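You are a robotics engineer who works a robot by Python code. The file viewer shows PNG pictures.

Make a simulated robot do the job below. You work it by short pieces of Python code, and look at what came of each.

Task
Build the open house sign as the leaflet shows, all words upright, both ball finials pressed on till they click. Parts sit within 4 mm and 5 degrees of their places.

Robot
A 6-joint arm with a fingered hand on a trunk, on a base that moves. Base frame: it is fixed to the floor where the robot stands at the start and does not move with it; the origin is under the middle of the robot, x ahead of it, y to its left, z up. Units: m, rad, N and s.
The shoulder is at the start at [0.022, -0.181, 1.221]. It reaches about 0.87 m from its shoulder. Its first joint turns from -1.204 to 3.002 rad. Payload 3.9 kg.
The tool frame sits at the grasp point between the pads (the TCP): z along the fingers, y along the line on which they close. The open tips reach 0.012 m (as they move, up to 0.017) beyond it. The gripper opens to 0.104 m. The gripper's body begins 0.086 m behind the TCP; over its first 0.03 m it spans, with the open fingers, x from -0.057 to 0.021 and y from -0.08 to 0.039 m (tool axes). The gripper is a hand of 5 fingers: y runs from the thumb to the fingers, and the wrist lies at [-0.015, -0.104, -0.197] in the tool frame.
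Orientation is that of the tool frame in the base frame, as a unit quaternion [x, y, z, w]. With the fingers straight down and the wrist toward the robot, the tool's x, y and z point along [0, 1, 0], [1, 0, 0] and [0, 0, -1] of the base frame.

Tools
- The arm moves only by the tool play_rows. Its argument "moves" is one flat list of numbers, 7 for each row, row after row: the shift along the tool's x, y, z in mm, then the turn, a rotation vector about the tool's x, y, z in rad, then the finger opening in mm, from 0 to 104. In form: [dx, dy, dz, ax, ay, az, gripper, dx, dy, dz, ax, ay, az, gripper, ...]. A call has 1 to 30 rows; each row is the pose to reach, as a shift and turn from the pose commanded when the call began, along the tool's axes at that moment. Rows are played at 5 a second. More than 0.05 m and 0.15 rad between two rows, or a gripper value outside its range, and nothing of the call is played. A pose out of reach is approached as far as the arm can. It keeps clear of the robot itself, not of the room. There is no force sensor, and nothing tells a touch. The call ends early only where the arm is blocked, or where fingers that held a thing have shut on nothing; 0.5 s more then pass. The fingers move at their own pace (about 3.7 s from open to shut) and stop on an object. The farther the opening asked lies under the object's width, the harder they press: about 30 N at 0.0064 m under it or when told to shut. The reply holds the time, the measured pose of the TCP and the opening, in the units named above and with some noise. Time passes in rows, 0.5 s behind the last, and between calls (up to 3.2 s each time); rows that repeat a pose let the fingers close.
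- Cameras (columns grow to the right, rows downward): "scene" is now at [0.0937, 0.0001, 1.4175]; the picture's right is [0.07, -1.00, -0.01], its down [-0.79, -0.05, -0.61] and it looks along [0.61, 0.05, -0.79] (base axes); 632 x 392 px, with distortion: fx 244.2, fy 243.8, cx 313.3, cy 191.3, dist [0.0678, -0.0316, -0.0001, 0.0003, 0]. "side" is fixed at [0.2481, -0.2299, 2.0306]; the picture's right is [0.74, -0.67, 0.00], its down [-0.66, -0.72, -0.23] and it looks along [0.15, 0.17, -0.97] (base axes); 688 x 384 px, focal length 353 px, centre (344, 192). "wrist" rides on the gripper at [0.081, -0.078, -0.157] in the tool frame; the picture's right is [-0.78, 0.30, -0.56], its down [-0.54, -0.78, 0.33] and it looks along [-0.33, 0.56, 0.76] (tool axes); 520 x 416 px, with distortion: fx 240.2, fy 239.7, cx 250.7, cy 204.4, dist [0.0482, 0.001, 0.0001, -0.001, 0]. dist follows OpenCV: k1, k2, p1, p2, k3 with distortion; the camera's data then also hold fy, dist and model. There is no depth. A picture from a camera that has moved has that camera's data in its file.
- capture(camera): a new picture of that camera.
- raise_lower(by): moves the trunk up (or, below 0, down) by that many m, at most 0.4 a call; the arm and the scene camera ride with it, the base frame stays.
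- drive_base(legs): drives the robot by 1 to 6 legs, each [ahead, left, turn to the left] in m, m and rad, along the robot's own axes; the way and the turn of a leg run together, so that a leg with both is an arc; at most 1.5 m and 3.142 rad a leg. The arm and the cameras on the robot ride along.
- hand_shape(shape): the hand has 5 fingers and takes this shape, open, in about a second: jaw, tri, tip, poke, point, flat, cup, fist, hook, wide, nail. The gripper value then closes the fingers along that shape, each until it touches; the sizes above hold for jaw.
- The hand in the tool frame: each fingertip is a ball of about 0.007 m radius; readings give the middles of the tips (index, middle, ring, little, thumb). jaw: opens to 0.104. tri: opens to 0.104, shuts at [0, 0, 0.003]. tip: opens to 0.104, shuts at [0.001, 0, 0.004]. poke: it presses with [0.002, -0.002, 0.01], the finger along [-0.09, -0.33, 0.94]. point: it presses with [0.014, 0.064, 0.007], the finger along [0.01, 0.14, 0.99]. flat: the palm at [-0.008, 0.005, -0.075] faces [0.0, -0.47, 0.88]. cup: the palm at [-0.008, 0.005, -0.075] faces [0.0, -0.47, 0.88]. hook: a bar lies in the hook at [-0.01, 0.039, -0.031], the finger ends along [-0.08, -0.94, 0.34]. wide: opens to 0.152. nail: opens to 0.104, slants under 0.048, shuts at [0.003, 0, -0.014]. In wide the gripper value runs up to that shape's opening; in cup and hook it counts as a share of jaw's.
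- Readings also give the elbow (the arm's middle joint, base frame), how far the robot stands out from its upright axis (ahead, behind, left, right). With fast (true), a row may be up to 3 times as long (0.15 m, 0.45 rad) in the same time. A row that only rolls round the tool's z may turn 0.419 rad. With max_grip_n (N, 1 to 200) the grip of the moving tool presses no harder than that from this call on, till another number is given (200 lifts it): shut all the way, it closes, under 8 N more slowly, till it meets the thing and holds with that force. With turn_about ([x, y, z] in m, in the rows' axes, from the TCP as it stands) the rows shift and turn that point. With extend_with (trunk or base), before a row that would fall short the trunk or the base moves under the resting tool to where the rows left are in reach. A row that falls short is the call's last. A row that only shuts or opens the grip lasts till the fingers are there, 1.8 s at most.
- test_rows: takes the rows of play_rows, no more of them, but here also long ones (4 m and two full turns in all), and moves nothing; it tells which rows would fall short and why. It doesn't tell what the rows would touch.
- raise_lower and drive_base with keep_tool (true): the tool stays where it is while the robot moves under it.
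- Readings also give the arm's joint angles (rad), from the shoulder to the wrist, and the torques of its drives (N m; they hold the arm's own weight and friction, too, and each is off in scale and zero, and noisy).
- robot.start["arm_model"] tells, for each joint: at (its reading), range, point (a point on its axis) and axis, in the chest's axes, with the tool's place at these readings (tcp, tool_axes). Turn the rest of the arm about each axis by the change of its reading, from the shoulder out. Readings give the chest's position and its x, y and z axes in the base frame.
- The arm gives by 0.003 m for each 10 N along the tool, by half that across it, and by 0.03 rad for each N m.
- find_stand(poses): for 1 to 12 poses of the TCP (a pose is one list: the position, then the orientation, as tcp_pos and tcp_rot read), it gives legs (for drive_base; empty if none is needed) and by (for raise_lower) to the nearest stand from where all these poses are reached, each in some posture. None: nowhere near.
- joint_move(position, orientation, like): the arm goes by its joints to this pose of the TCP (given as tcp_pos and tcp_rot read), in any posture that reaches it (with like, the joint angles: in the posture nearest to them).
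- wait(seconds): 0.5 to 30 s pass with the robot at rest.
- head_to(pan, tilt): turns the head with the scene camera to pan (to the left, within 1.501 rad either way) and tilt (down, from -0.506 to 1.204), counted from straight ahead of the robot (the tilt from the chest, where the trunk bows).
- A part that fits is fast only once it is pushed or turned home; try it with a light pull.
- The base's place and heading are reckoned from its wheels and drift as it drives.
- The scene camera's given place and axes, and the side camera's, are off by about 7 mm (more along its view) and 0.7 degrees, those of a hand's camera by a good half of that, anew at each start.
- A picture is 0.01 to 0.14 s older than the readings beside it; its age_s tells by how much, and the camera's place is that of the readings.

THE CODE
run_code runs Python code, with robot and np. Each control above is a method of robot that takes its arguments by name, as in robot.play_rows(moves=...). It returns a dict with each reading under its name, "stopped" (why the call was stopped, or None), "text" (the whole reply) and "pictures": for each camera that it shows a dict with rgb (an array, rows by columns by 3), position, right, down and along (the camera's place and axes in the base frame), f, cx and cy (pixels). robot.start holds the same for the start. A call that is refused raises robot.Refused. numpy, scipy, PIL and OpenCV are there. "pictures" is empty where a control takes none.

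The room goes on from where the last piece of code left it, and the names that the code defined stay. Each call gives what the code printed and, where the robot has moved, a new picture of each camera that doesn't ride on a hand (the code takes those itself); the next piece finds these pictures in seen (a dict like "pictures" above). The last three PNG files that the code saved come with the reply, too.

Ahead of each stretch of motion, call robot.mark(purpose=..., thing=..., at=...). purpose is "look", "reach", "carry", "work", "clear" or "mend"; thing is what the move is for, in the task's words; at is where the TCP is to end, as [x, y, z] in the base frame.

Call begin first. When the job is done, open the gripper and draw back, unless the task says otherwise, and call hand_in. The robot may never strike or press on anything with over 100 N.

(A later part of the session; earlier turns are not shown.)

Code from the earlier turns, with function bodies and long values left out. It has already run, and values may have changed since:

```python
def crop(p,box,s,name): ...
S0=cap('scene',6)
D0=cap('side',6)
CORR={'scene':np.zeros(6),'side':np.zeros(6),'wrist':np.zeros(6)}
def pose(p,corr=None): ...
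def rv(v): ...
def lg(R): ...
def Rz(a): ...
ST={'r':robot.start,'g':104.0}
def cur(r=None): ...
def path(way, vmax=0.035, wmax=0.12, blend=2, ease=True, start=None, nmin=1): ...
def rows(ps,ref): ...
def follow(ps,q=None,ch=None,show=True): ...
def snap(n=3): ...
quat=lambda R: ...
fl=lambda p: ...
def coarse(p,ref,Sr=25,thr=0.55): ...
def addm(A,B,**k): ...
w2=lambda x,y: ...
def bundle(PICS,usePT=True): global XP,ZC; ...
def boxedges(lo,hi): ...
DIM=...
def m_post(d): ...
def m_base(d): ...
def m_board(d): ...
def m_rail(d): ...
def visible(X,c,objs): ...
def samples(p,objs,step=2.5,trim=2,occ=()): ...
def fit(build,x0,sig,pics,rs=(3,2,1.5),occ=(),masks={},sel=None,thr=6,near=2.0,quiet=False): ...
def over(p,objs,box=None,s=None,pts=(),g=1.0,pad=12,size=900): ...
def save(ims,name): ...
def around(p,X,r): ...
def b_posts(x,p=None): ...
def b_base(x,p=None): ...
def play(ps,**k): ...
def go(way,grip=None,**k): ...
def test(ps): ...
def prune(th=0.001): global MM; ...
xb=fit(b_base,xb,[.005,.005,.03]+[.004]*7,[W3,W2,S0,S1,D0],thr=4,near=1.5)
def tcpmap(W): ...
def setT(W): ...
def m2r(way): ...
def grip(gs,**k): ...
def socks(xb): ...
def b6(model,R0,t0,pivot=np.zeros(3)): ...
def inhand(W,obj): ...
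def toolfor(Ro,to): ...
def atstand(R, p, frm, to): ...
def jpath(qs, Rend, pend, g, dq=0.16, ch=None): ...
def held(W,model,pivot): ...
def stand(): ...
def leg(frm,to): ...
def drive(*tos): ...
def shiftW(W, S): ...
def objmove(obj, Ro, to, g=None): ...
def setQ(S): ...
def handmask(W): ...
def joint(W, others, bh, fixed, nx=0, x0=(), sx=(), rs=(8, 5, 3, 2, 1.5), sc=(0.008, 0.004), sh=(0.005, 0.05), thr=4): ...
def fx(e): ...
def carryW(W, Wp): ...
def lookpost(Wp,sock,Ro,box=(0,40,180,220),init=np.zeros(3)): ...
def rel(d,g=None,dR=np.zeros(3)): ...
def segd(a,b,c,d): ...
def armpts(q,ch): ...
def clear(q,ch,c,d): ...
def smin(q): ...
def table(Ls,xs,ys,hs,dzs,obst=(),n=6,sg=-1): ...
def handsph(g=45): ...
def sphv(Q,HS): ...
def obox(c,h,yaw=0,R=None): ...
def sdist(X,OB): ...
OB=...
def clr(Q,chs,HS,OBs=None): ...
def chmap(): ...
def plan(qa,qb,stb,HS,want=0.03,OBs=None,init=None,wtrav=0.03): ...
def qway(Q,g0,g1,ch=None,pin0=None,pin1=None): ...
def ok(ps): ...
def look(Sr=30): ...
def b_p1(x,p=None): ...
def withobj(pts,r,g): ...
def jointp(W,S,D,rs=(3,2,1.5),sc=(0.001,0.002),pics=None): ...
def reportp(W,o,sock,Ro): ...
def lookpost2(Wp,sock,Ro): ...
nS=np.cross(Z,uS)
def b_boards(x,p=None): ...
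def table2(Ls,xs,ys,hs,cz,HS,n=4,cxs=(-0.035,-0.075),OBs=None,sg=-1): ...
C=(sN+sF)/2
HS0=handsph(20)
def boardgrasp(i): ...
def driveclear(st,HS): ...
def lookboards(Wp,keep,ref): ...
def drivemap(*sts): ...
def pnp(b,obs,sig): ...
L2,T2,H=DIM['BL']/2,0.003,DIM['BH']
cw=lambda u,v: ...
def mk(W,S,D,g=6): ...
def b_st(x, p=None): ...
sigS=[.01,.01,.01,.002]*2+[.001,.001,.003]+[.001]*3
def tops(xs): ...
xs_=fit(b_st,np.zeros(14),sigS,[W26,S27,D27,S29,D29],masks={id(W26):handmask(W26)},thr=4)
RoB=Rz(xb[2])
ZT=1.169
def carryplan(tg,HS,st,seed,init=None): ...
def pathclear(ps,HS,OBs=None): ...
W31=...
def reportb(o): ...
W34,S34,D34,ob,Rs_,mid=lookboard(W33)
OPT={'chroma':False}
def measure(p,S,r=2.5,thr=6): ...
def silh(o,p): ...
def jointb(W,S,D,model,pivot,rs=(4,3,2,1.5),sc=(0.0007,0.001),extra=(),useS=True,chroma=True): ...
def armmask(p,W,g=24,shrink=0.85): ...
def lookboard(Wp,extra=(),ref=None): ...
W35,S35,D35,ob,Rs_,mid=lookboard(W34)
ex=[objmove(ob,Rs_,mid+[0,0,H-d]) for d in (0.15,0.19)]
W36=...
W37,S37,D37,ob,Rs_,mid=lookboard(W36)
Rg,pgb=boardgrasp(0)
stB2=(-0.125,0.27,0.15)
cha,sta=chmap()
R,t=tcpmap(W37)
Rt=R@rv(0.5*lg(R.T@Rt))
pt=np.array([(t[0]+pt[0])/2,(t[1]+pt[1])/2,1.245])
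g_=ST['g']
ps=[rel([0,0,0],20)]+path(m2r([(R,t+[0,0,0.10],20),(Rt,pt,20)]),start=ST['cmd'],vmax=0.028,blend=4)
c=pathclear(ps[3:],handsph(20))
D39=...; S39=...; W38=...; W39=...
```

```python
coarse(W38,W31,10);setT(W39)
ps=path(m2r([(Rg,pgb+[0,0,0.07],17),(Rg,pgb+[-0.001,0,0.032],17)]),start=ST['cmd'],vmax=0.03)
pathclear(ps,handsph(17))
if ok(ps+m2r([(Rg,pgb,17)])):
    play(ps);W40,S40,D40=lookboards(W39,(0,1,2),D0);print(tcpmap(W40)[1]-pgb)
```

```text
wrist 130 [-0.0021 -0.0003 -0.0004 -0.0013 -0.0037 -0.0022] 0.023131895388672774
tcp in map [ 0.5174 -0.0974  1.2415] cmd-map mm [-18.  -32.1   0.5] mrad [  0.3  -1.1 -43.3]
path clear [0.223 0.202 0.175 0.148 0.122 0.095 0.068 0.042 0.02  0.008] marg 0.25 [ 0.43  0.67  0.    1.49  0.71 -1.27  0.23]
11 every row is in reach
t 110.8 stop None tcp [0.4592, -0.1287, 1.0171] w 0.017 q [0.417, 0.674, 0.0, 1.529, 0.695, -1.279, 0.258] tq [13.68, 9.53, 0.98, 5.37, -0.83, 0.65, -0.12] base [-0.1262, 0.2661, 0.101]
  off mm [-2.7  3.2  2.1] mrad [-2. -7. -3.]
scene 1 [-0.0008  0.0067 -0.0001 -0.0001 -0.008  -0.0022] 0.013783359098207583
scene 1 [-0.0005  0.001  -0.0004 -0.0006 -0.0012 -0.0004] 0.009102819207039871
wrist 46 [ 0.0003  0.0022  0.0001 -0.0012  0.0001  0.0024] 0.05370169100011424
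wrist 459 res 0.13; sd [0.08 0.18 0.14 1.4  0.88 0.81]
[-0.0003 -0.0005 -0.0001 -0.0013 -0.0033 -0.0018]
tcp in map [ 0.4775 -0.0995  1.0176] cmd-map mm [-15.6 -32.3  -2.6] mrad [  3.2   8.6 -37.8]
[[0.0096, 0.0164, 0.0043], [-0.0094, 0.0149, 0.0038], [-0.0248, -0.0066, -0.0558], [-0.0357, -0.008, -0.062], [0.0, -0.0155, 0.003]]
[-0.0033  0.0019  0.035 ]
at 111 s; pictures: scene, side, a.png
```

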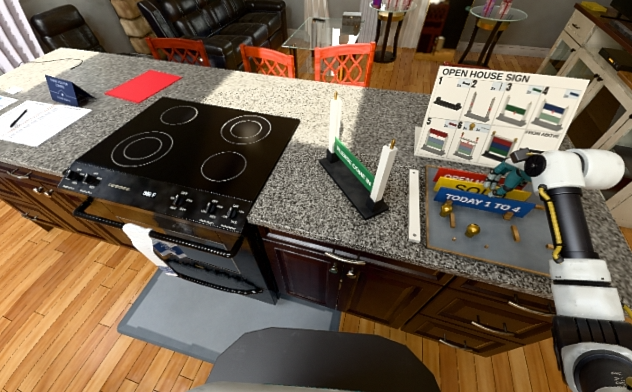

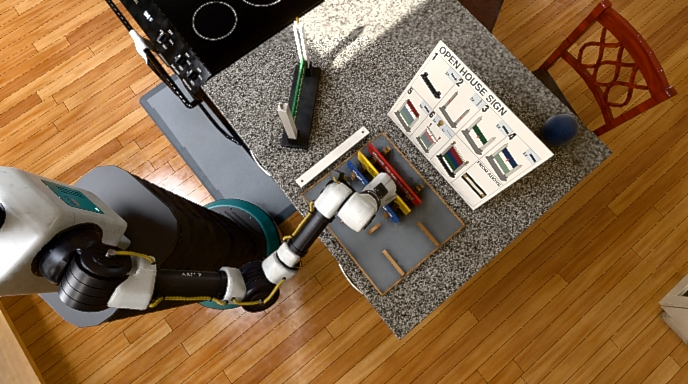

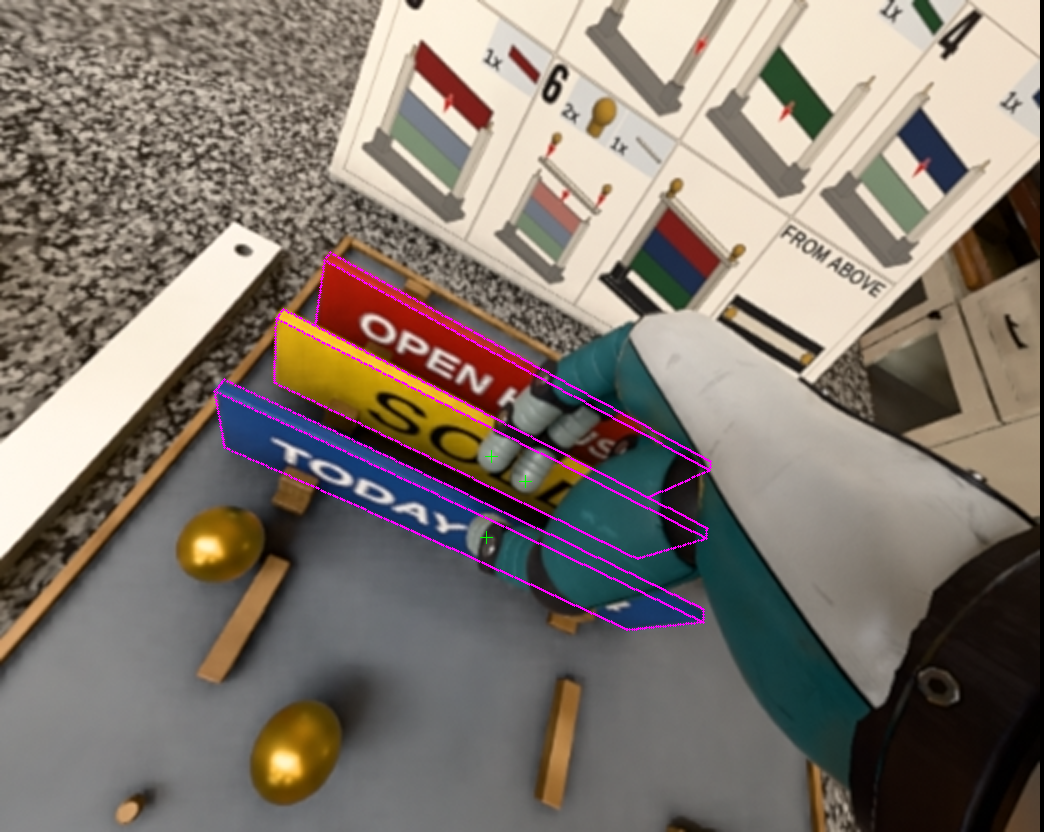

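```python
def locS(S,Sr=20):
    Sp=ST['S'];Rn,tn=pose(Sp,CORR['scene']);R,t=Sp['fit'];Q=Rz(lg(R@Rn.T)[2]);Rw,tw=pose(S,CORR['scene']);S['fit']=(Q@Rw,Q@(tw-tn)+t)
    coarse(S,S0,Sr);coarse(S,S0,6);setQ(S);ST['S']=S
def look(Sr=20):
    W,S,D=snap();D['fit']=D0['fit'];locS(S,min(Sr,22));shiftW(W,S);return W,S,D
ST['S']=S39;locS(S40)
def pickboard(i,name,Wp,off=-0.001):
    e0=cur()[1]-ST['cmd'][1]
    go(m2r([(Rg,pgb+[off,0,0.02],ST['g']),(Rg,pgb+[off,0,0],ST['g'])]),vmax=0.011)
    assert np.linalg.norm(cur()[1]-ST['cmd'][1]-e0)<0.003
    grip([0],max_grip_n=25)
    robot.mark(purpose='carry',thing=name,at=[float(C[0]),float(C[1]),1.09 if i==0 else 1.15])
    go([rel([-off*0.5,0,0.085])],vmax=0.014)
    W,S,D=look(10);carryW(W,Wp);coarse(W,D0,10)
    ST['in']=(rv([-3.075,0.12,-0.30]),np.array([0.0005,-0.001,-0.010]))
    return W,S,D
def fitheld(W,S,D,model,pivot,rs=(10,7,5,3,2,1.5),chroma=True):
    for rr in (rs[:3],rs[3:]):
        bh=held(W,model,pivot);sm={id(p):silh(bh(np.zeros(6))[0],p) for p in (W,S,D)};OPT['chroma']=chroma
        x=fit(lambda x,p:[(sm[id(p)],)+bh(x)[0][1:]],np.zeros(6),[.001]*3+[.05]*3,[W,S,D] if rr[0]<6 else [W],rs=rr,masks=mk(W,S,D));OPT['chroma']=False;inhand(W,bh(x)[0])
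    print(lg(ST['in'][0]),ST['in'][1]);o=bh(x)
    save([over(W,o,(40,110,380,360),size=1000),over(S,o,size=450),over(D,o,size=450)],'a.png');return o[0]
W41,S41,D41=pickboard(0,'blue board TODAY 1 TO 4',W40)
ob=fitheld(W41,S41,D41,m_board(DIM),[0,0,-0.012])
```

```text
scene 283 [-0.0001 -0.0001 -0.0002 -0.     -0.0002  0.0002] 0.031875817439456
scene 306 [ 0.0001 -0.0001  0.     -0.0001 -0.0001 -0.    ] 0.03135856413678084
t 112.5 stop None tcp [0.4615, -0.1317, 0.9834] w 0.017 q [0.417, 0.632, 0.0, 1.435, 0.679, -1.222, 0.194] tq [13.45, 9.5, 0.94, 6.07, -0.87, 0.62, -0.03] base [-0.1262, 0.2661, 0.101]
  off mm [-2.4  2.1  3.4] mrad [-1. -0. -3.]
t 114.0 stop None tcp [0.462, -0.1314, 0.9834] w 0.0003 q [0.417, 0.634, 0.0, 1.436, 0.681, -1.22, 0.194] tq [12.85, 10.44, 1.01, 5.84, -0.86, 0.4, -0.03] base [-0.1262, 0.2661, 0.101]
  off mm [-1.9  2.4  3.4] mrad [-3. -2. -0.]
[[0.003, 0.0062, 0.0042], [-0.0075, 0.0055, 0.0021], [-0.0252, -0.0061, -0.0612], [-0.0363, -0.0068, -0.067], [-0.0014, -0.0087, 0.0015]]
t 116.1 stop None tcp [0.4616, -0.1308, 1.0679] w 0.0 q [0.504, 0.705, 0.0, 1.56, 0.728, -1.407, 0.276] tq [13.98, 10.42, 1.04, 5.58, -0.71, 0.74, -0.05] base [-0.1262, 0.2661, 0.101]
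  off mm [-2.8  3.   2.9] mrad [-1. -0. -3.]
scene 292 [ 0.      0.      0.0003 -0.0003 -0.0002  0.0003] 0.02930530742498405
scene 292 [-0.      0.0001 -0.0001  0.0001  0.0001 -0.0001] 0.031166332749862136
wrist 81 [-0.0009 -0.001   0.0004 -0.0018 -0.0035 -0.0017] 0.04784971942014238
wrist 90 res 1.39; sd [ 0.36  0.75  0.94 10.33  5.37  3.78]
wrist 43 res 0.36; scene 38 res 0.37; side 30 res 0.48; sd [0.22 0.43 0.5  7.56 4.79 2.98]
[ 3.1118 -0.1835  0.216 ] [ 0.0023 -0.0035 -0.0084]
at 116 s; pictures: scene, side, a.png
```

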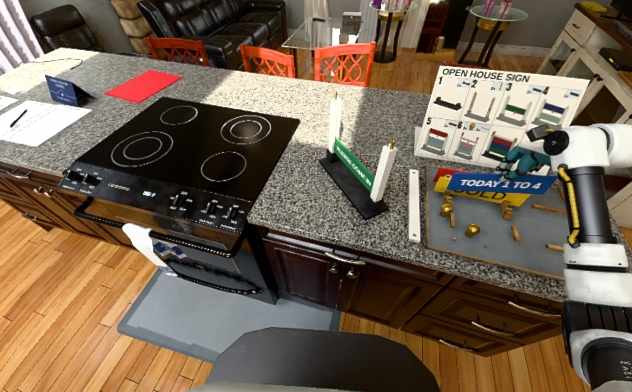

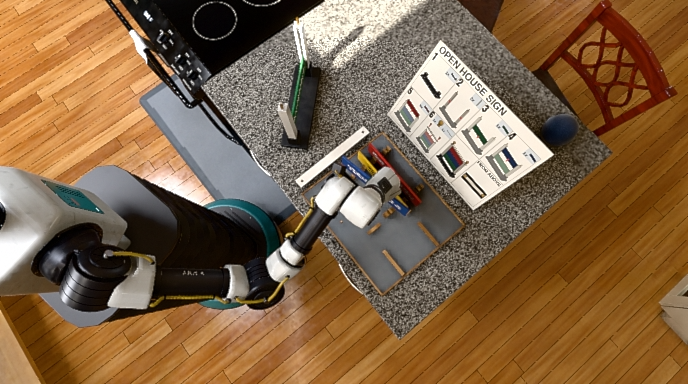

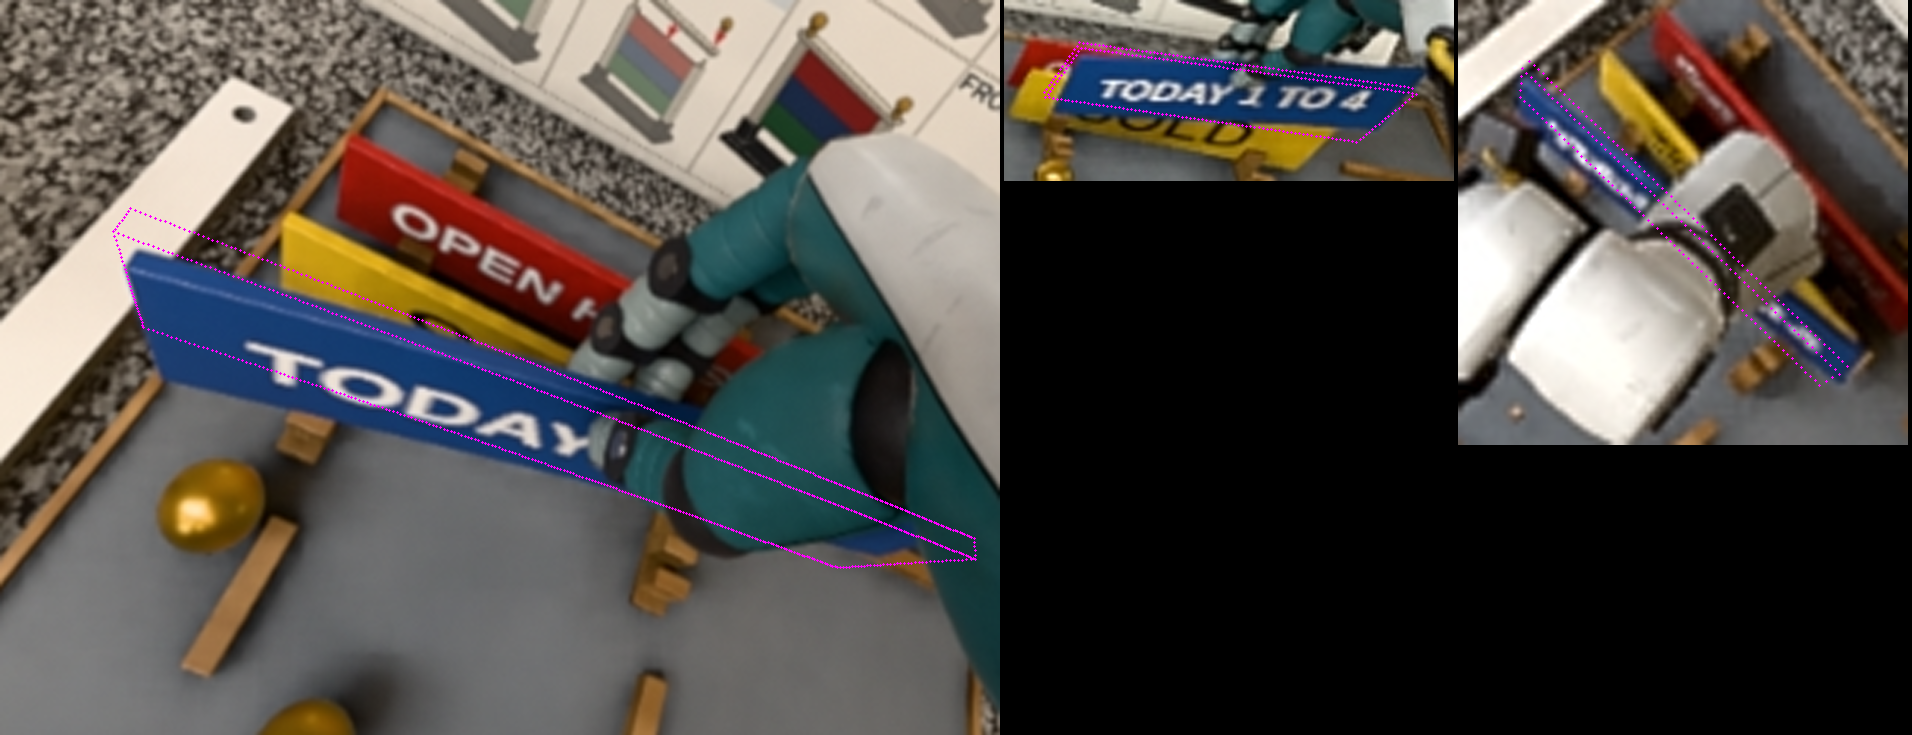

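```python
cw=lambda u,v:np.array([40,110])+np.array([u,v])/2.941
ST['in']=(rv([-3.075,0.12,-0.30]),np.array([0.0005,-0.001,-0.010]));b=held(W41,m_board(DIM),[0,0,-0.012])
x=pnp(b,[(W41,(L2,-T2,0),cw(135,250)),(W41,(L2,T2,0),cw(123,272)),(W41,(L2,T2,-H),cw(160,378)),(W41,(-L2,T2,-H),cw(885,555))],[.002]*3+[.2]*3);inhand(W41,b(x)[0])
ob=fitheld(W41,S41,D41,m_board(DIM),[0,0,-0.012],rs=(5,4,3,3,2,1.5));print(ST['in'],ST['r']['fingertips'])
HSb=withobj([[u,0,z] for u in np.linspace(-0.112,0.112,9) for z in (-0.008,-0.052)],0.011,6);setT(W41)
Ls=[toolfor(RoB,[C[0],C[1],z+H]) for z in (ZT+0.06,1.1,1.04)]
table2(Ls,[-0.14],[0.66],[0.12],1.347,HS0);table2(Ls,[-0.11,-0.14,-0.17],np.arange(0.5,0.71,0.05),np.arange(-0.1,0.45,0.05),1.347,HS0,n=4)
```

```text
[ 0.0004 -0.0005  0.0021 -0.0422  0.0091  0.0963] [ 0.5 -0.3 -0.9  0.1  0.8  0.5 -0.6  0.1]
wrist 121 res 0.10; scene 79 res 0.13; side 40 res 0.26; sd [0.11 0.18 0.25 2.77 1.48 1.04]
wrist 121 res 0.12; scene 79 res 0.13; side 39 res 0.26; sd [0.12 0.21 0.27 3.11 1.62 1.15]
[-3.03    0.2561 -0.3579] [ 0.0007  0.0001 -0.01  ]
(array([[ 0.9587, -0.156 ,  0.2377],
       [-0.1746, -0.9828,  0.0594],
       [ 0.2243, -0.0984, -0.9695]]), array([ 0.0007,  0.0001, -0.01  ])) [[0.0099, 0.0042, 0.004], [-0.0085, 0.0076, 0.0044], [-0.025, -0.0059, -0.065], [-0.0368, -0.006, -0.0702], [-0.0016, -0.008, 0.002]]
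tcp in map [ 0.48   -0.101   1.0673] cmd-map mm [-15.7 -32.7  -2.3] mrad [  3.5  -0.2 -42.1]
  0.25 [-0.14  0.66  0.12] m0.25 s0.101 c0.033| m0.40 s0.081 c0.033| [ 1.14  0.3   0.    1.22 -0.3  -1.75  0.87]
  0.33 [-0.17  0.7   0.4 ] m0.35 s0.060 c0.033| m0.33 s0.069 c0.033| [-0.35  2.12  0.    1.53  1.35 -1.03  1.84]
  0.32 [-0.17  0.7   0.25] m0.32 s0.082 c0.033| m0.40 s0.065 c0.033| [ 1.14  0.54  0.    1.13 -0.17 -1.69  0.88]
  0.32 [-0.14  0.7   0.1 ] m0.32 s0.092 c0.033| m0.40 s0.070 c0.033| [ 1.17  0.35  0.    1.14 -0.25 -1.69  0.84]
  0.31 [-0.14  0.7   0.05] m0.35 s0.090 c0.033| m0.31 s0.063 c0.033| [ 1.21  0.28  0.    1.07 -0.28 -1.65  0.83]
at 116 s; pictures: a.png
```

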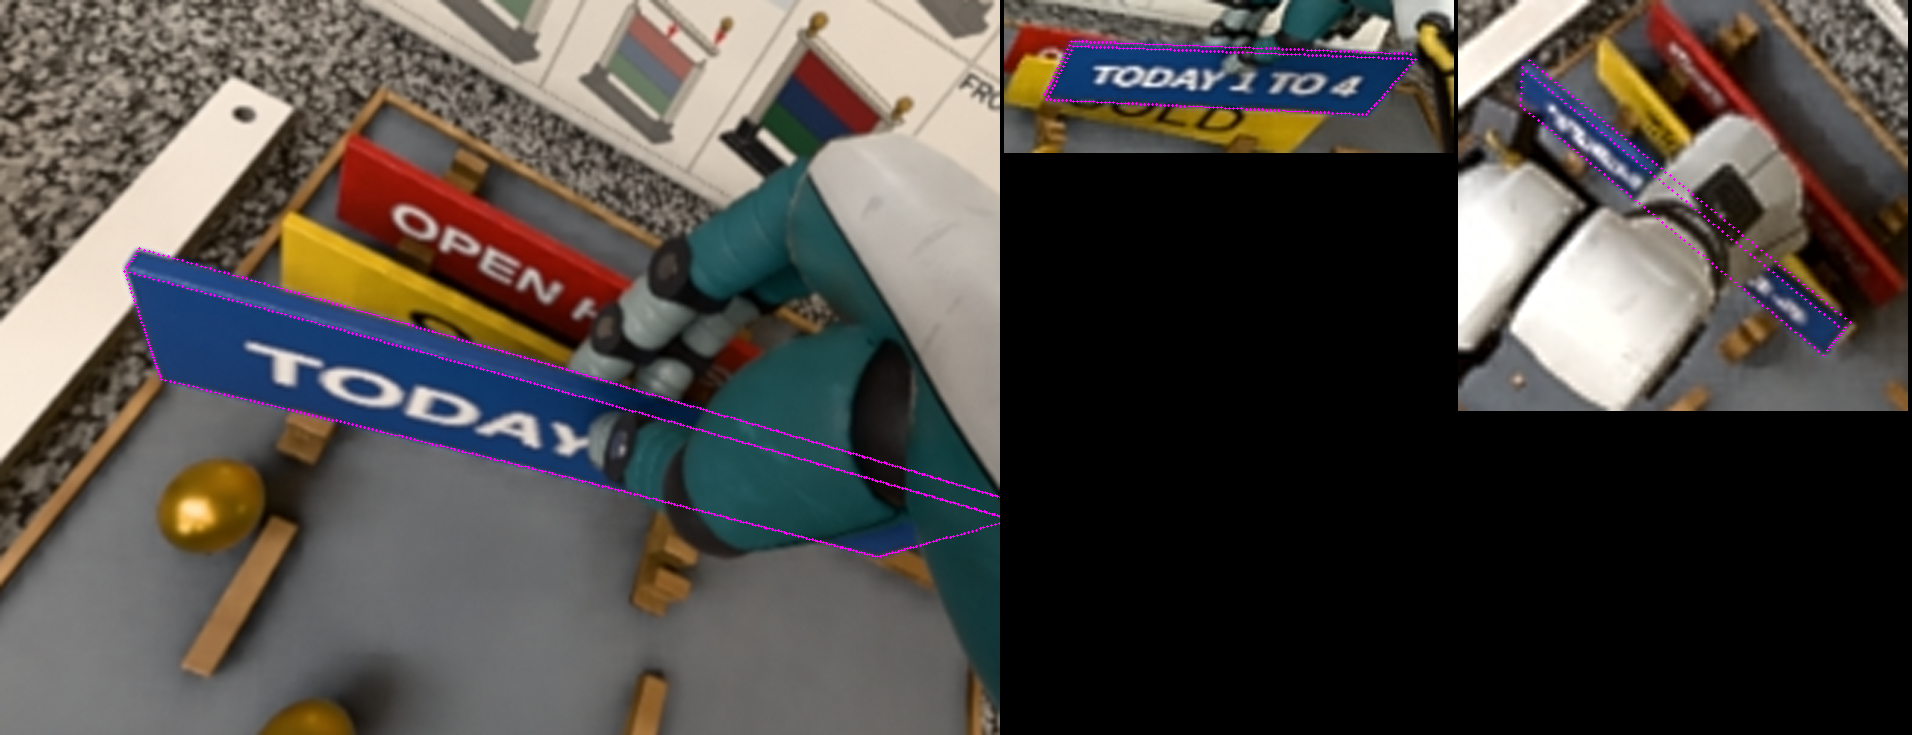

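```python
stS=(-0.145,0.68,0.11)
def carryboard():
    cha,sta=chmap()
    Rt,pt=atstand(*toolfor(RoB,[C[0],C[1],ZT+0.065+H]),stS,sta)
    ps=path(m2r([(Rt,pt,0)]),start=ST['cmd'],vmax=0.03,wmax=0.1)
    assert pathclear(ps,HSb)>0.015 and ok(ps)
    play(ps);look(10)
    assert driveclear(stS,HSb)>0.03
    drivemap(stS)
    W,S,D=look(22);print(chmap()[1]);coarse(W,W31,12);return W,S,D
W42,S42,D42=carryboard()
ob=fitheld(W42,S42,D42,m_board(DIM),[0,0,-0.012],rs=(6,5,4,3,2,1.5))
EX=[(m_board(DIM),RoB,np.array([C[0],C[1],0.9815+H]))]
def refitposts(pics,masks):
    global xs_
    x0=xs_.copy()
    xs_=fit(b_st,x0,sigS,pics,masks=masks,thr=4,occ=EX+OCC);print('posts',(xs_*1000).round(1),[(Rz(xb[2]).T@(t-C)*1000).round(1) for t in tops(xs_)])
OCC=[];refitposts([W38,S39,D39,S41,D41],{id(W38):handmask(W38)})
o=jointb(W42,S42,D42,m_board(DIM),[0,0,-0.012],extra=EX);Rs_,mid=reportb(o)
save([over(W42,o,(0,0,520,416),s=2.5)],'a.png')
```

```text
path clear [0.026 0.041 0.062 0.083 0.104 0.124 0.145 0.167 0.188 0.181 0.176 0.175] marg 0.31 [ 1.2   0.33  0.    1.11 -0.28 -1.69  0.84]
12 every row is in reach
t 119.1 stop None tcp [0.5363, -0.1402, 1.2838] w 0.0007 q [1.196, 0.316, 0.0, 1.136, -0.298, -1.714, 0.838] tq [20.21, 1.66, 0.96, 5.91, -1.03, 0.77, -0.09] base [-0.1262, 0.2661, 0.101]
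  off mm [-1.9  3.8  2.4] mrad [-2. -1.  1.]
scene 297 [-0.0001 -0.0001 -0.0002 -0.     -0.0002  0.0001] 0.031254112482926644
scene 306 [-0.      0.     -0.0001  0.0001  0.     -0.    ] 0.03412051943013239
drive clear [0.172 0.154 0.139 0.127 0.115 0.107 0.102 0.102 0.107 0.115 0.097 0.079 0.062 0.049 0.042 0.041]
t 122.2 stop None tcp [0.5114, 0.236, 1.2856] w 0.0006 q [1.21, 0.358, 0.0, 1.058, -0.251, -1.655, 0.843] tq [19.86, 3.21, 1.0, 5.68, -0.97, 0.75, -0.11] base [-0.1341, 0.6704, 0.063]
chest [-0.1725, 0.6837, 1.3453]
scene 218 [-0.0013  0.0105  0.0006 -0.0002 -0.0038 -0.0042] 0.04149317551991771
scene 228 [ 0.0001  0.0003  0.0001 -0.0003  0.0003 -0.    ] 0.04254588830677619
[-0.1498  0.6835  0.1121]
wrist 146 [ 0.0002  0.0026 -0.0018 -0.0015 -0.0004 -0.0008] 0.026237389671379674
wrist 123 res 0.11; sd [0.56 0.14 0.69 2.13 5.86 2.43]
wrist 121 res 0.11; scene 84 res 0.14; side 15 res 1.06; sd [0.14 0.1  0.15 1.3  1.87 1.03]
[-3.0311  0.2919 -0.3365] [-0.0003 -0.0001 -0.0103]
wrist 357 res 0.25; scene 219 res 0.14; side 133 res 0.14; scene 219 res 0.13; side 132 res 0.14; sd [0.94 0.83 5.13 0.27 1.18 1.29 6.28 0.47 0.1  0.09 0.77 0.26 0.31 0.11]
posts [ 0.6  0.   4.   0.9 -0.4  0.5  3.6  1.  -0.1  0.6  0.6  0.5  1.3 -0. ] [array([-124.7,    0.3,  190.4]), array([125.4,   0.7, 190.5])]
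[ 0.6 -0.3 -1.2  4.3  1.9  1.2  0.9 -1.1  0.3  1.3  1.5  0.8  3.6  1.   3.2  1.3 -1.1  0.7  1.  -0.2  0.1 -0. ]
near [-0.61 -0.58 64.33]  far  [-0.91  5.94 67.51]  tilt mrad [  1.8 -14.   29.3]
at 122 s; pictures: scene, side, a.png
```

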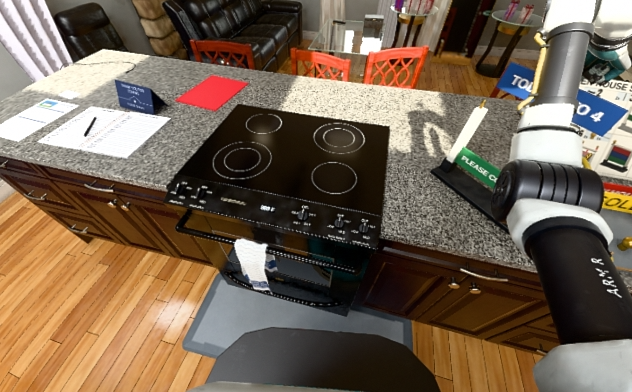

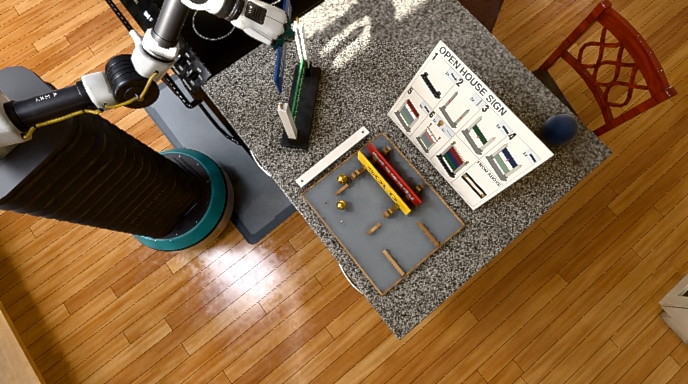

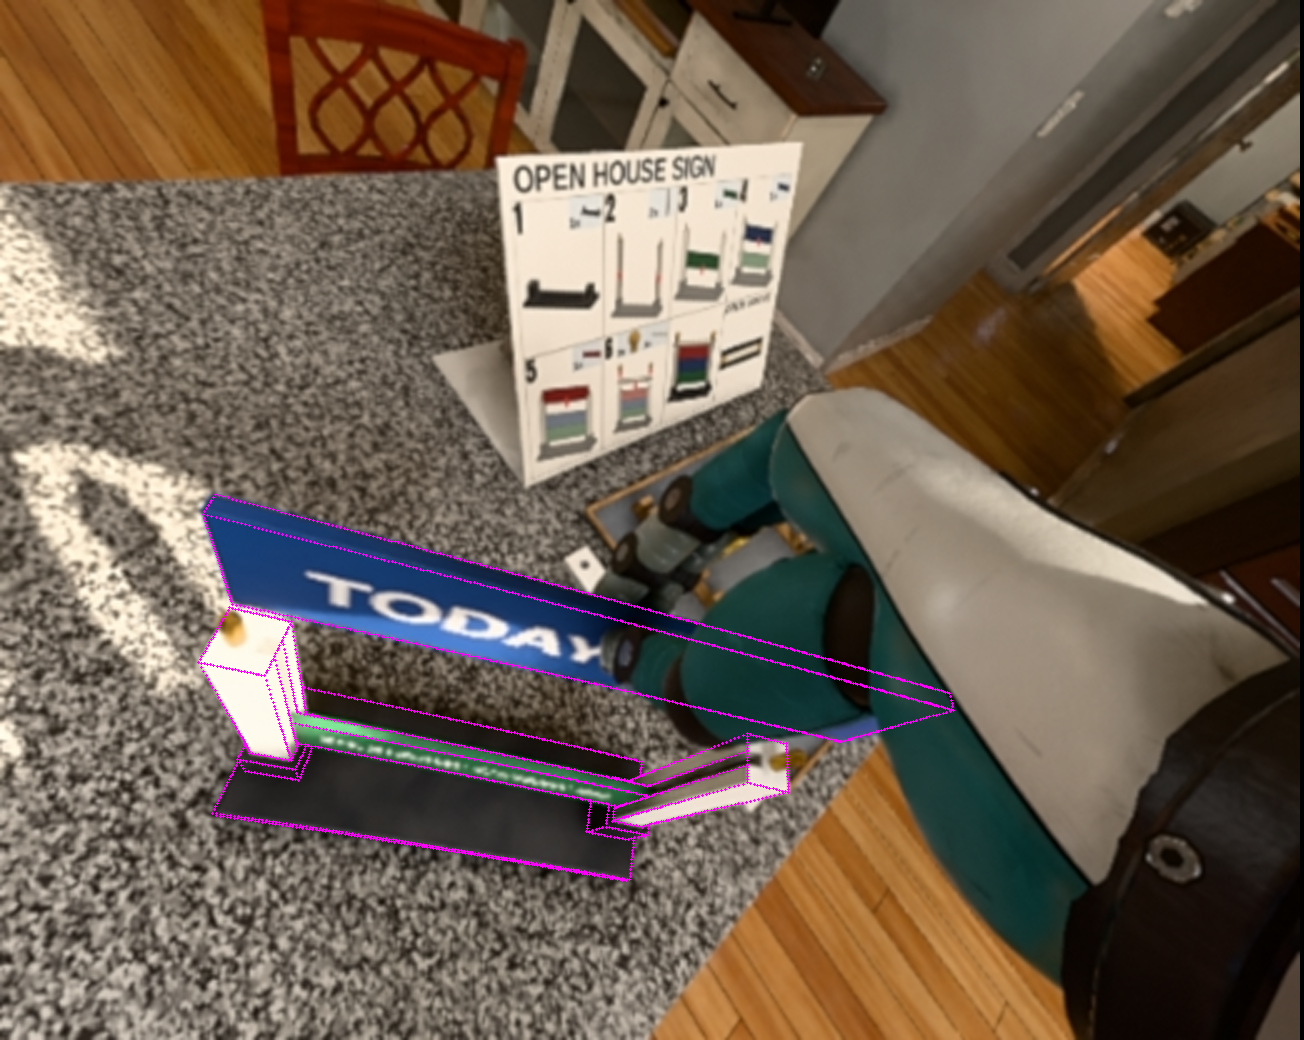

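```python
go([objmove(o[0],Rs_,mid+[0,0,H+0.034]),objmove(o[0],Rs_,mid+[0,0,H+0.005])],vmax=0.012)
W43,S43,D43,ob,Rs_,mid=lookboard(W42,extra=EX)
```

```text
t 125.1 stop None tcp [0.5152, 0.2326, 1.2233] w 0.0002 q [1.082, 0.36, 0.0, 1.075, -0.248, -1.581, 0.915] tq [19.69, 4.2, 0.99, 6.5, -1.08, 0.63, -0.1] base [-0.1342, 0.6703, 0.063]
  off mm [ 1.1 -2.2 -1.4] mrad [ 4.  5. -0.]
scene 214 [-0.0001 -0.0005 -0.0005  0.     -0.0001  0.    ] 0.03884380129127862
scene 213 [ 0.0001  0.0004  0.0007 -0.0006  0.0001  0.0002] 0.037963781787297535
wrist 98 [-0.0022 -0.0014  0.0011  0.001   0.0004  0.0024] 0.03188145473437487
[ -2.6  -3.4  -0.3 -56.3  -6.3 -13.1   5.   -9.8  -0.   24.3  16.2   2.5   4.6  13.1  18.2  -7.2   2.7   0.3  -2.1  -0.4   3.    0. ]
[-1.2 -2.7  1.1  7.4 29.  12.8  0.7 -0.4  0.1  2.2  0.5 -0.   4.2  0.1 -0.1  2.8 -0.4 -0.1 -0.3 -0.2  0.3  0.1]
near [-11.93 -10.38   6.3 ]  far  [-12.82 -10.64  -4.04]  tilt mrad [10.6 42.7  4.1]
in [-3.0448  0.3015 -0.4084] [-0.0056  0.0035 -0.0109] [[0.0081, 0.0067, 0.0042], [-0.0065, 0.0042, 0.0021], [0.0039, -0.0088, 0.0029]]
at 125 s; pictures: scene, side, a.png, b.png
```

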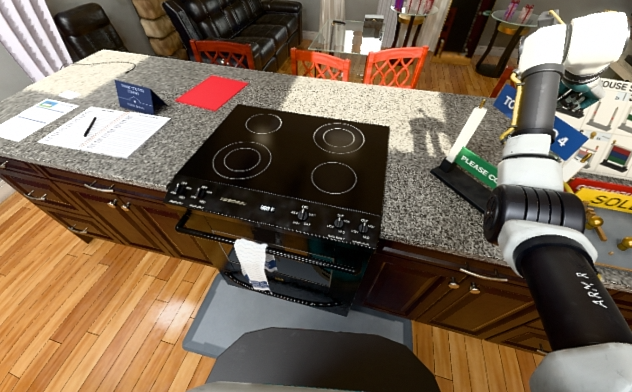

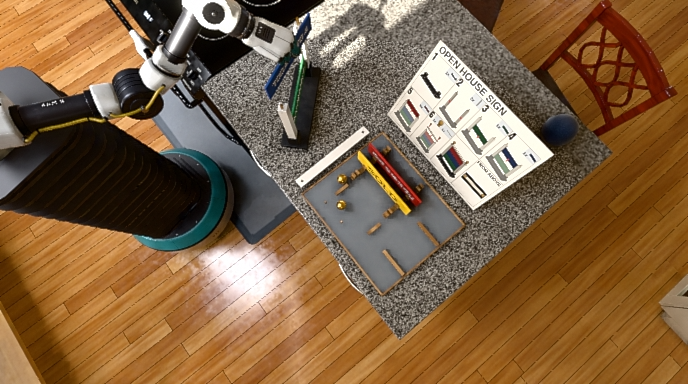

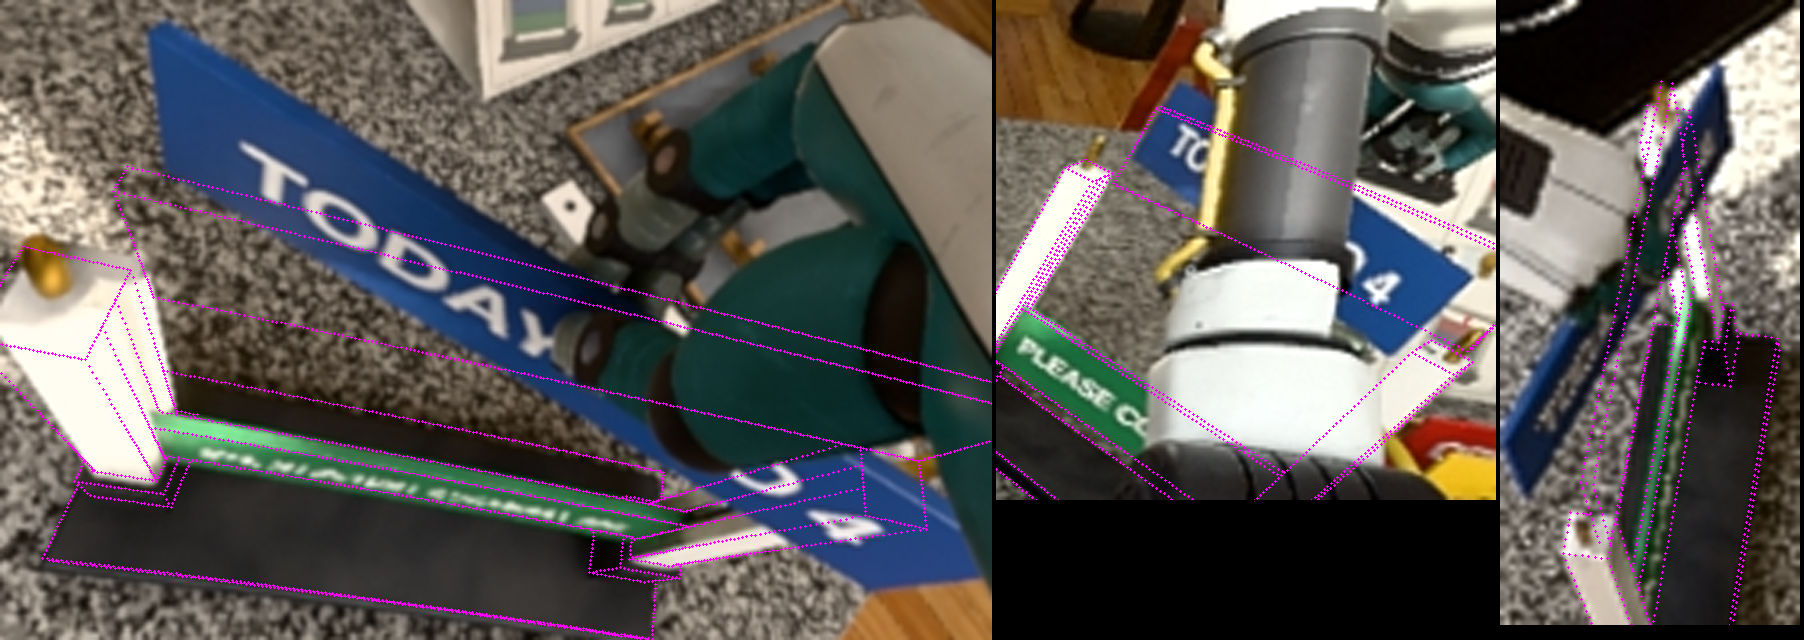

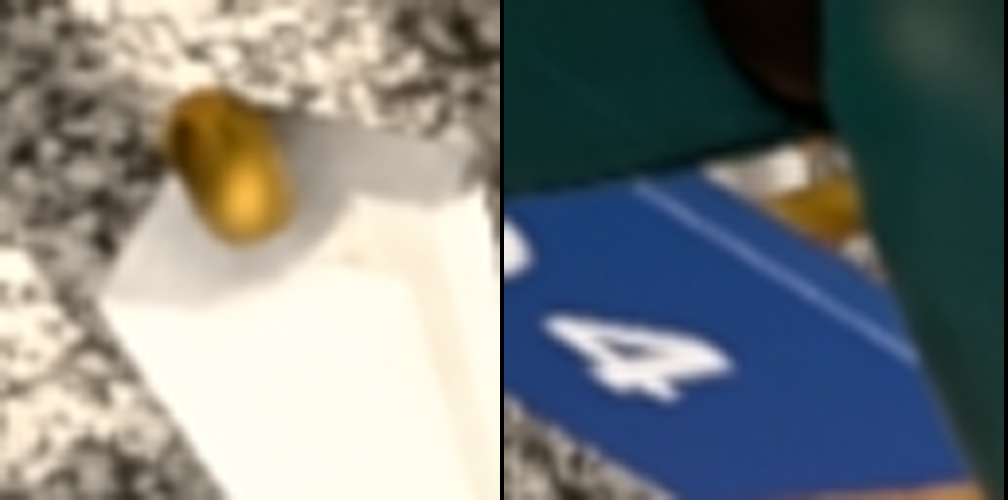

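```python
W44,S44,D44=look(10);carryW(W44,W42);coarse(W44,W31,8)
df=np.abs(W44['rgb'].astype(int)-W43['rgb']).astype(np.uint8);crop(df,(60,130,380,350),2,'c.png')
cw=lambda u,v:np.array([60,150])+np.array([u,v])/3.2
ST['in']=(rv([-3.075,-0.2,-0.30]),np.array([0.0005,-0.001,-0.010]));b=held(W44,m_board(DIM),[0,0,-0.012])
x=pnp(b,[(W44,(L2,-T2,0),cw(168,22)),(W44,(L2,T2,0),cw(148,40)),(W44,(L2,T2,-H),cw(163,173)),(W44,(-L2,T2,-H),cw(868,595))],[.002]*3+[.2]*3);inhand(W44,b(x)[0])
ob=fitheld(W44,S44,D44,m_board(DIM),[0,0,-0.012],rs=(5,4,3,3,2,1.5));print(ST['in'])
o=jointb(W44,S44,D44,m_board(DIM),[0,0,-0.012],extra=EX);Rs_,mid=reportb(o)
print({k:v for k,v in W44['r'].items() if k!='pictures'})
save([over(w,[],(215,175,305,305),s=6,g=0.6) for w in (W34,W42,W44)],'b.png')
```

```text
scene 210 [-0.0001 -0.0001  0.0001 -0.0004 -0.0002  0.0003] 0.04140031212907047
scene 213 [ 0.      0.     -0.0001 -0.0001  0.     -0.0003] 0.03996855896767215
wrist 98 [-0.0022 -0.0014  0.0011  0.001   0.0004  0.0023] 0.03292728408311518
[ 0.0013  0.003   0.0013 -0.012   0.0124  0.0135] [ 0.4  0.5  0.  -0.3 -0.1  0.  -0.  -0.2]
wrist 173 res 0.13; scene 58 res 0.13; side 57 res 0.25; sd [0.16 0.07 0.13 1.2  1.71 0.84]
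wrist 173 res 0.13; scene 57 res 0.13; side 54 res 0.23; sd [0.21 0.08 0.15 1.35 2.04 1.02]
[-3.0664 -0.1873 -0.3567] [ 0.0054 -0.0014 -0.0096]
(array([[ 0.9661,  0.1256,  0.2256],
       [ 0.1144, -0.9915,  0.0623],
       [ 0.2315, -0.0344, -0.9722]]), array([ 0.0054, -0.0014, -0.0096]))
[ 0.2 -0.1 -0.3  0.6  1.8 -1.   0.1 -0.1  0.4 -0.7 -0.2  1.   4.1 -0.1  2.7  0.9 -0.   0.2 -0.1 -0.3  0.4  0.1]
near [ 9.58 35.55  5.16]  far  [ -2.33 -38.64   4.39]  tilt mrad [   5.7    1.7 -313.4]
{'stopped': None, 'text': 'taken', 'taken': ''}
at 125 s; pictures: c.png, a.png, b.png
```

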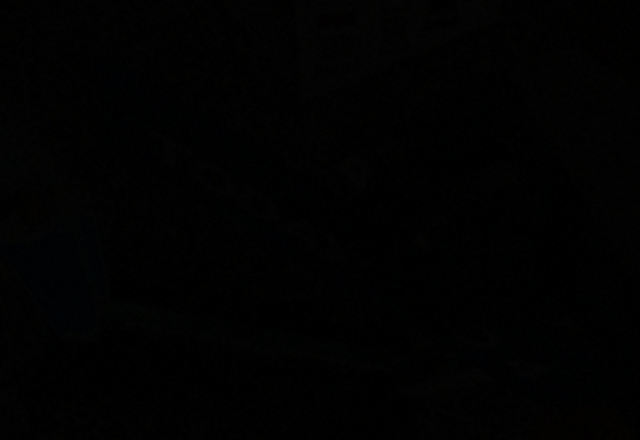

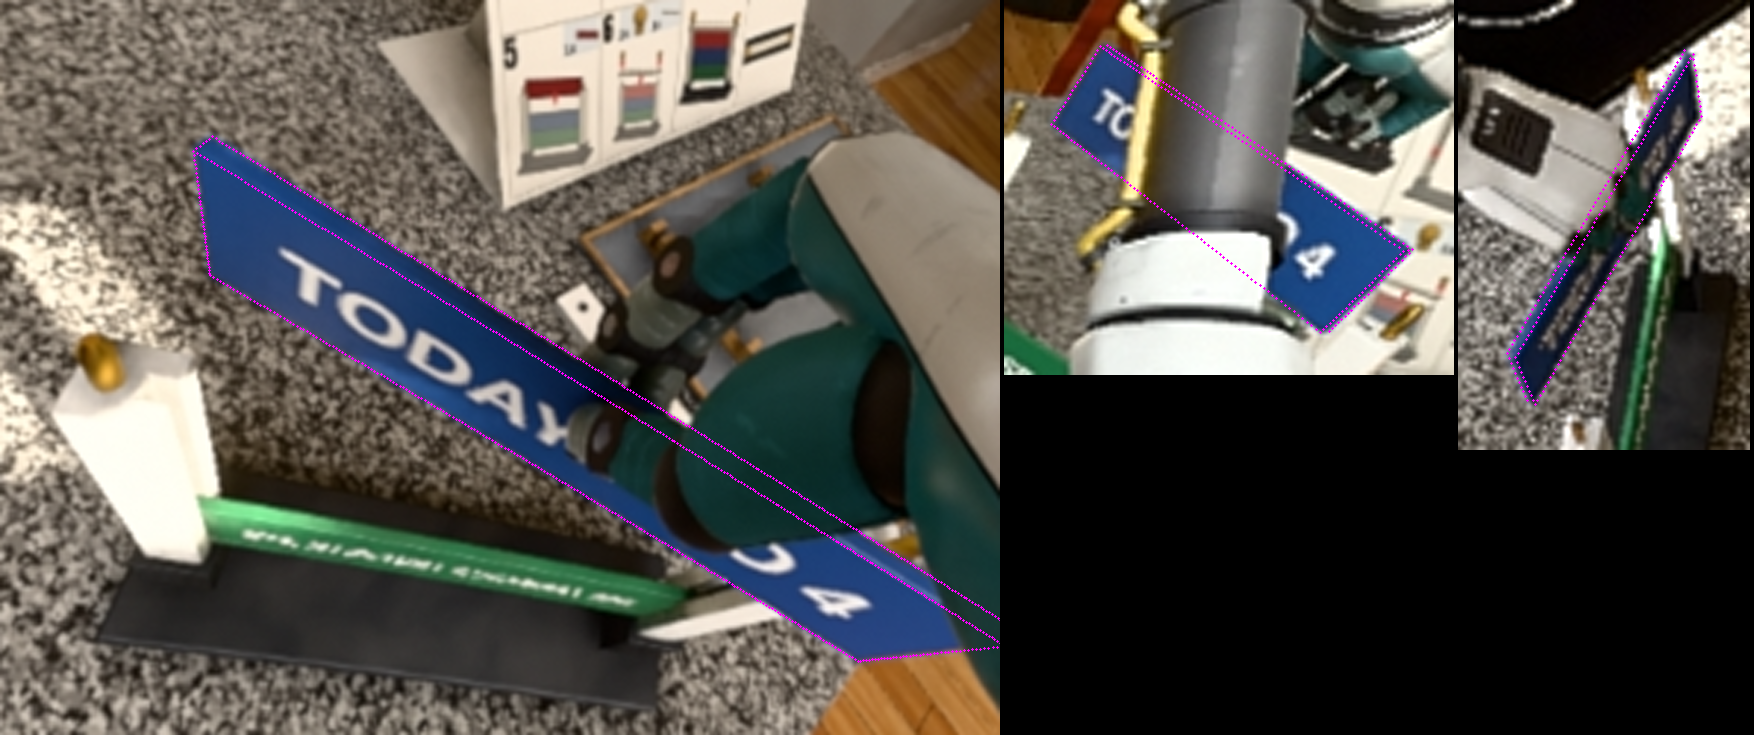

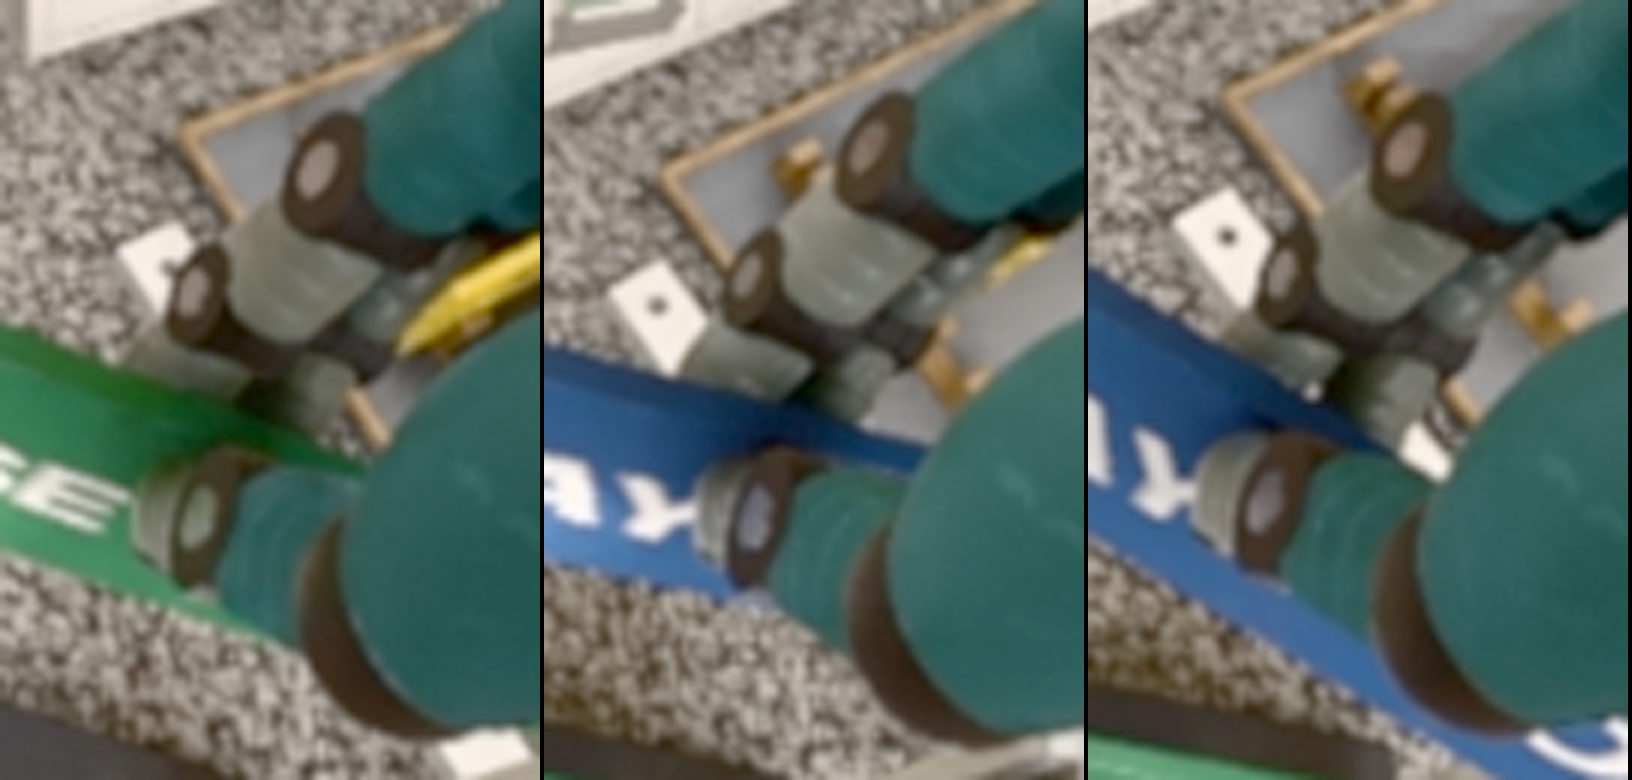

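```python
ps=path([objmove(o[0],Rs_,mid+[0,0,H+0.0045])],start=ST['cmd'],wmax=0.09)
if ok(ps):
    play(ps);W45,S45,D45,ob,Rs_,mid=lookboard(W44,extra=EX)
```

```text
6 every row is in reach
t 126.7 stop None tcp [0.5134, 0.2309, 1.2218] w 0.0002 q [1.025, 0.45, 0.0, 1.192, 0.033, -1.546, 0.654] tq [18.85, 5.27, 0.98, 6.17, -0.92, 0.73, -0.01] base [-0.1342, 0.6703, 0.063]
  off mm [ 2.2 -2.6 -2.6] mrad [ 0.  3. -2.]
scene 244 [-0.0003 -0.0005 -0.0004  0.0001 -0.0006  0.    ] 0.03585938721334969
scene 246 [ 0.0001  0.0001  0.0002 -0.0002  0.0001  0.    ] 0.037708547807937975
wrist 132 [-0.     -0.0008 -0.0017 -0.      0.0017 -0.0011] 0.026029845184993405
[  -1.7    3.8    0.6 -114.   -42.     6.     2.5   -2.7    0.     6.     6.4    2.1   10.3    0.8    2.    -3.9   -3.3    2.1    2.2   -0.3    1.8
    0. ]
[-0.6 -0.7  0.4 26.1 14.3  6.4 -0.5  0.7  0.2 -1.9 -1.7 -0.7  7.9  1.4  3.6 -1.3 -0.8  0.5  0.4 -0.5  0.5  0.1]
near [-0.57 -2.18  9.2 ]  far  [-0.26 -0.49  0.45]  tilt mrad [-80.5  35.5  13.8]
in [3.0779 0.1535 0.4208] [ 0.0069 -0.006  -0.0102] [[0.0091, 0.0048, 0.0039], [-0.005, 0.0062, 0.0028], [0.0022, -0.0086, 0.0031]]
at 127 s; pictures: scene, side, a.png, b.png
```

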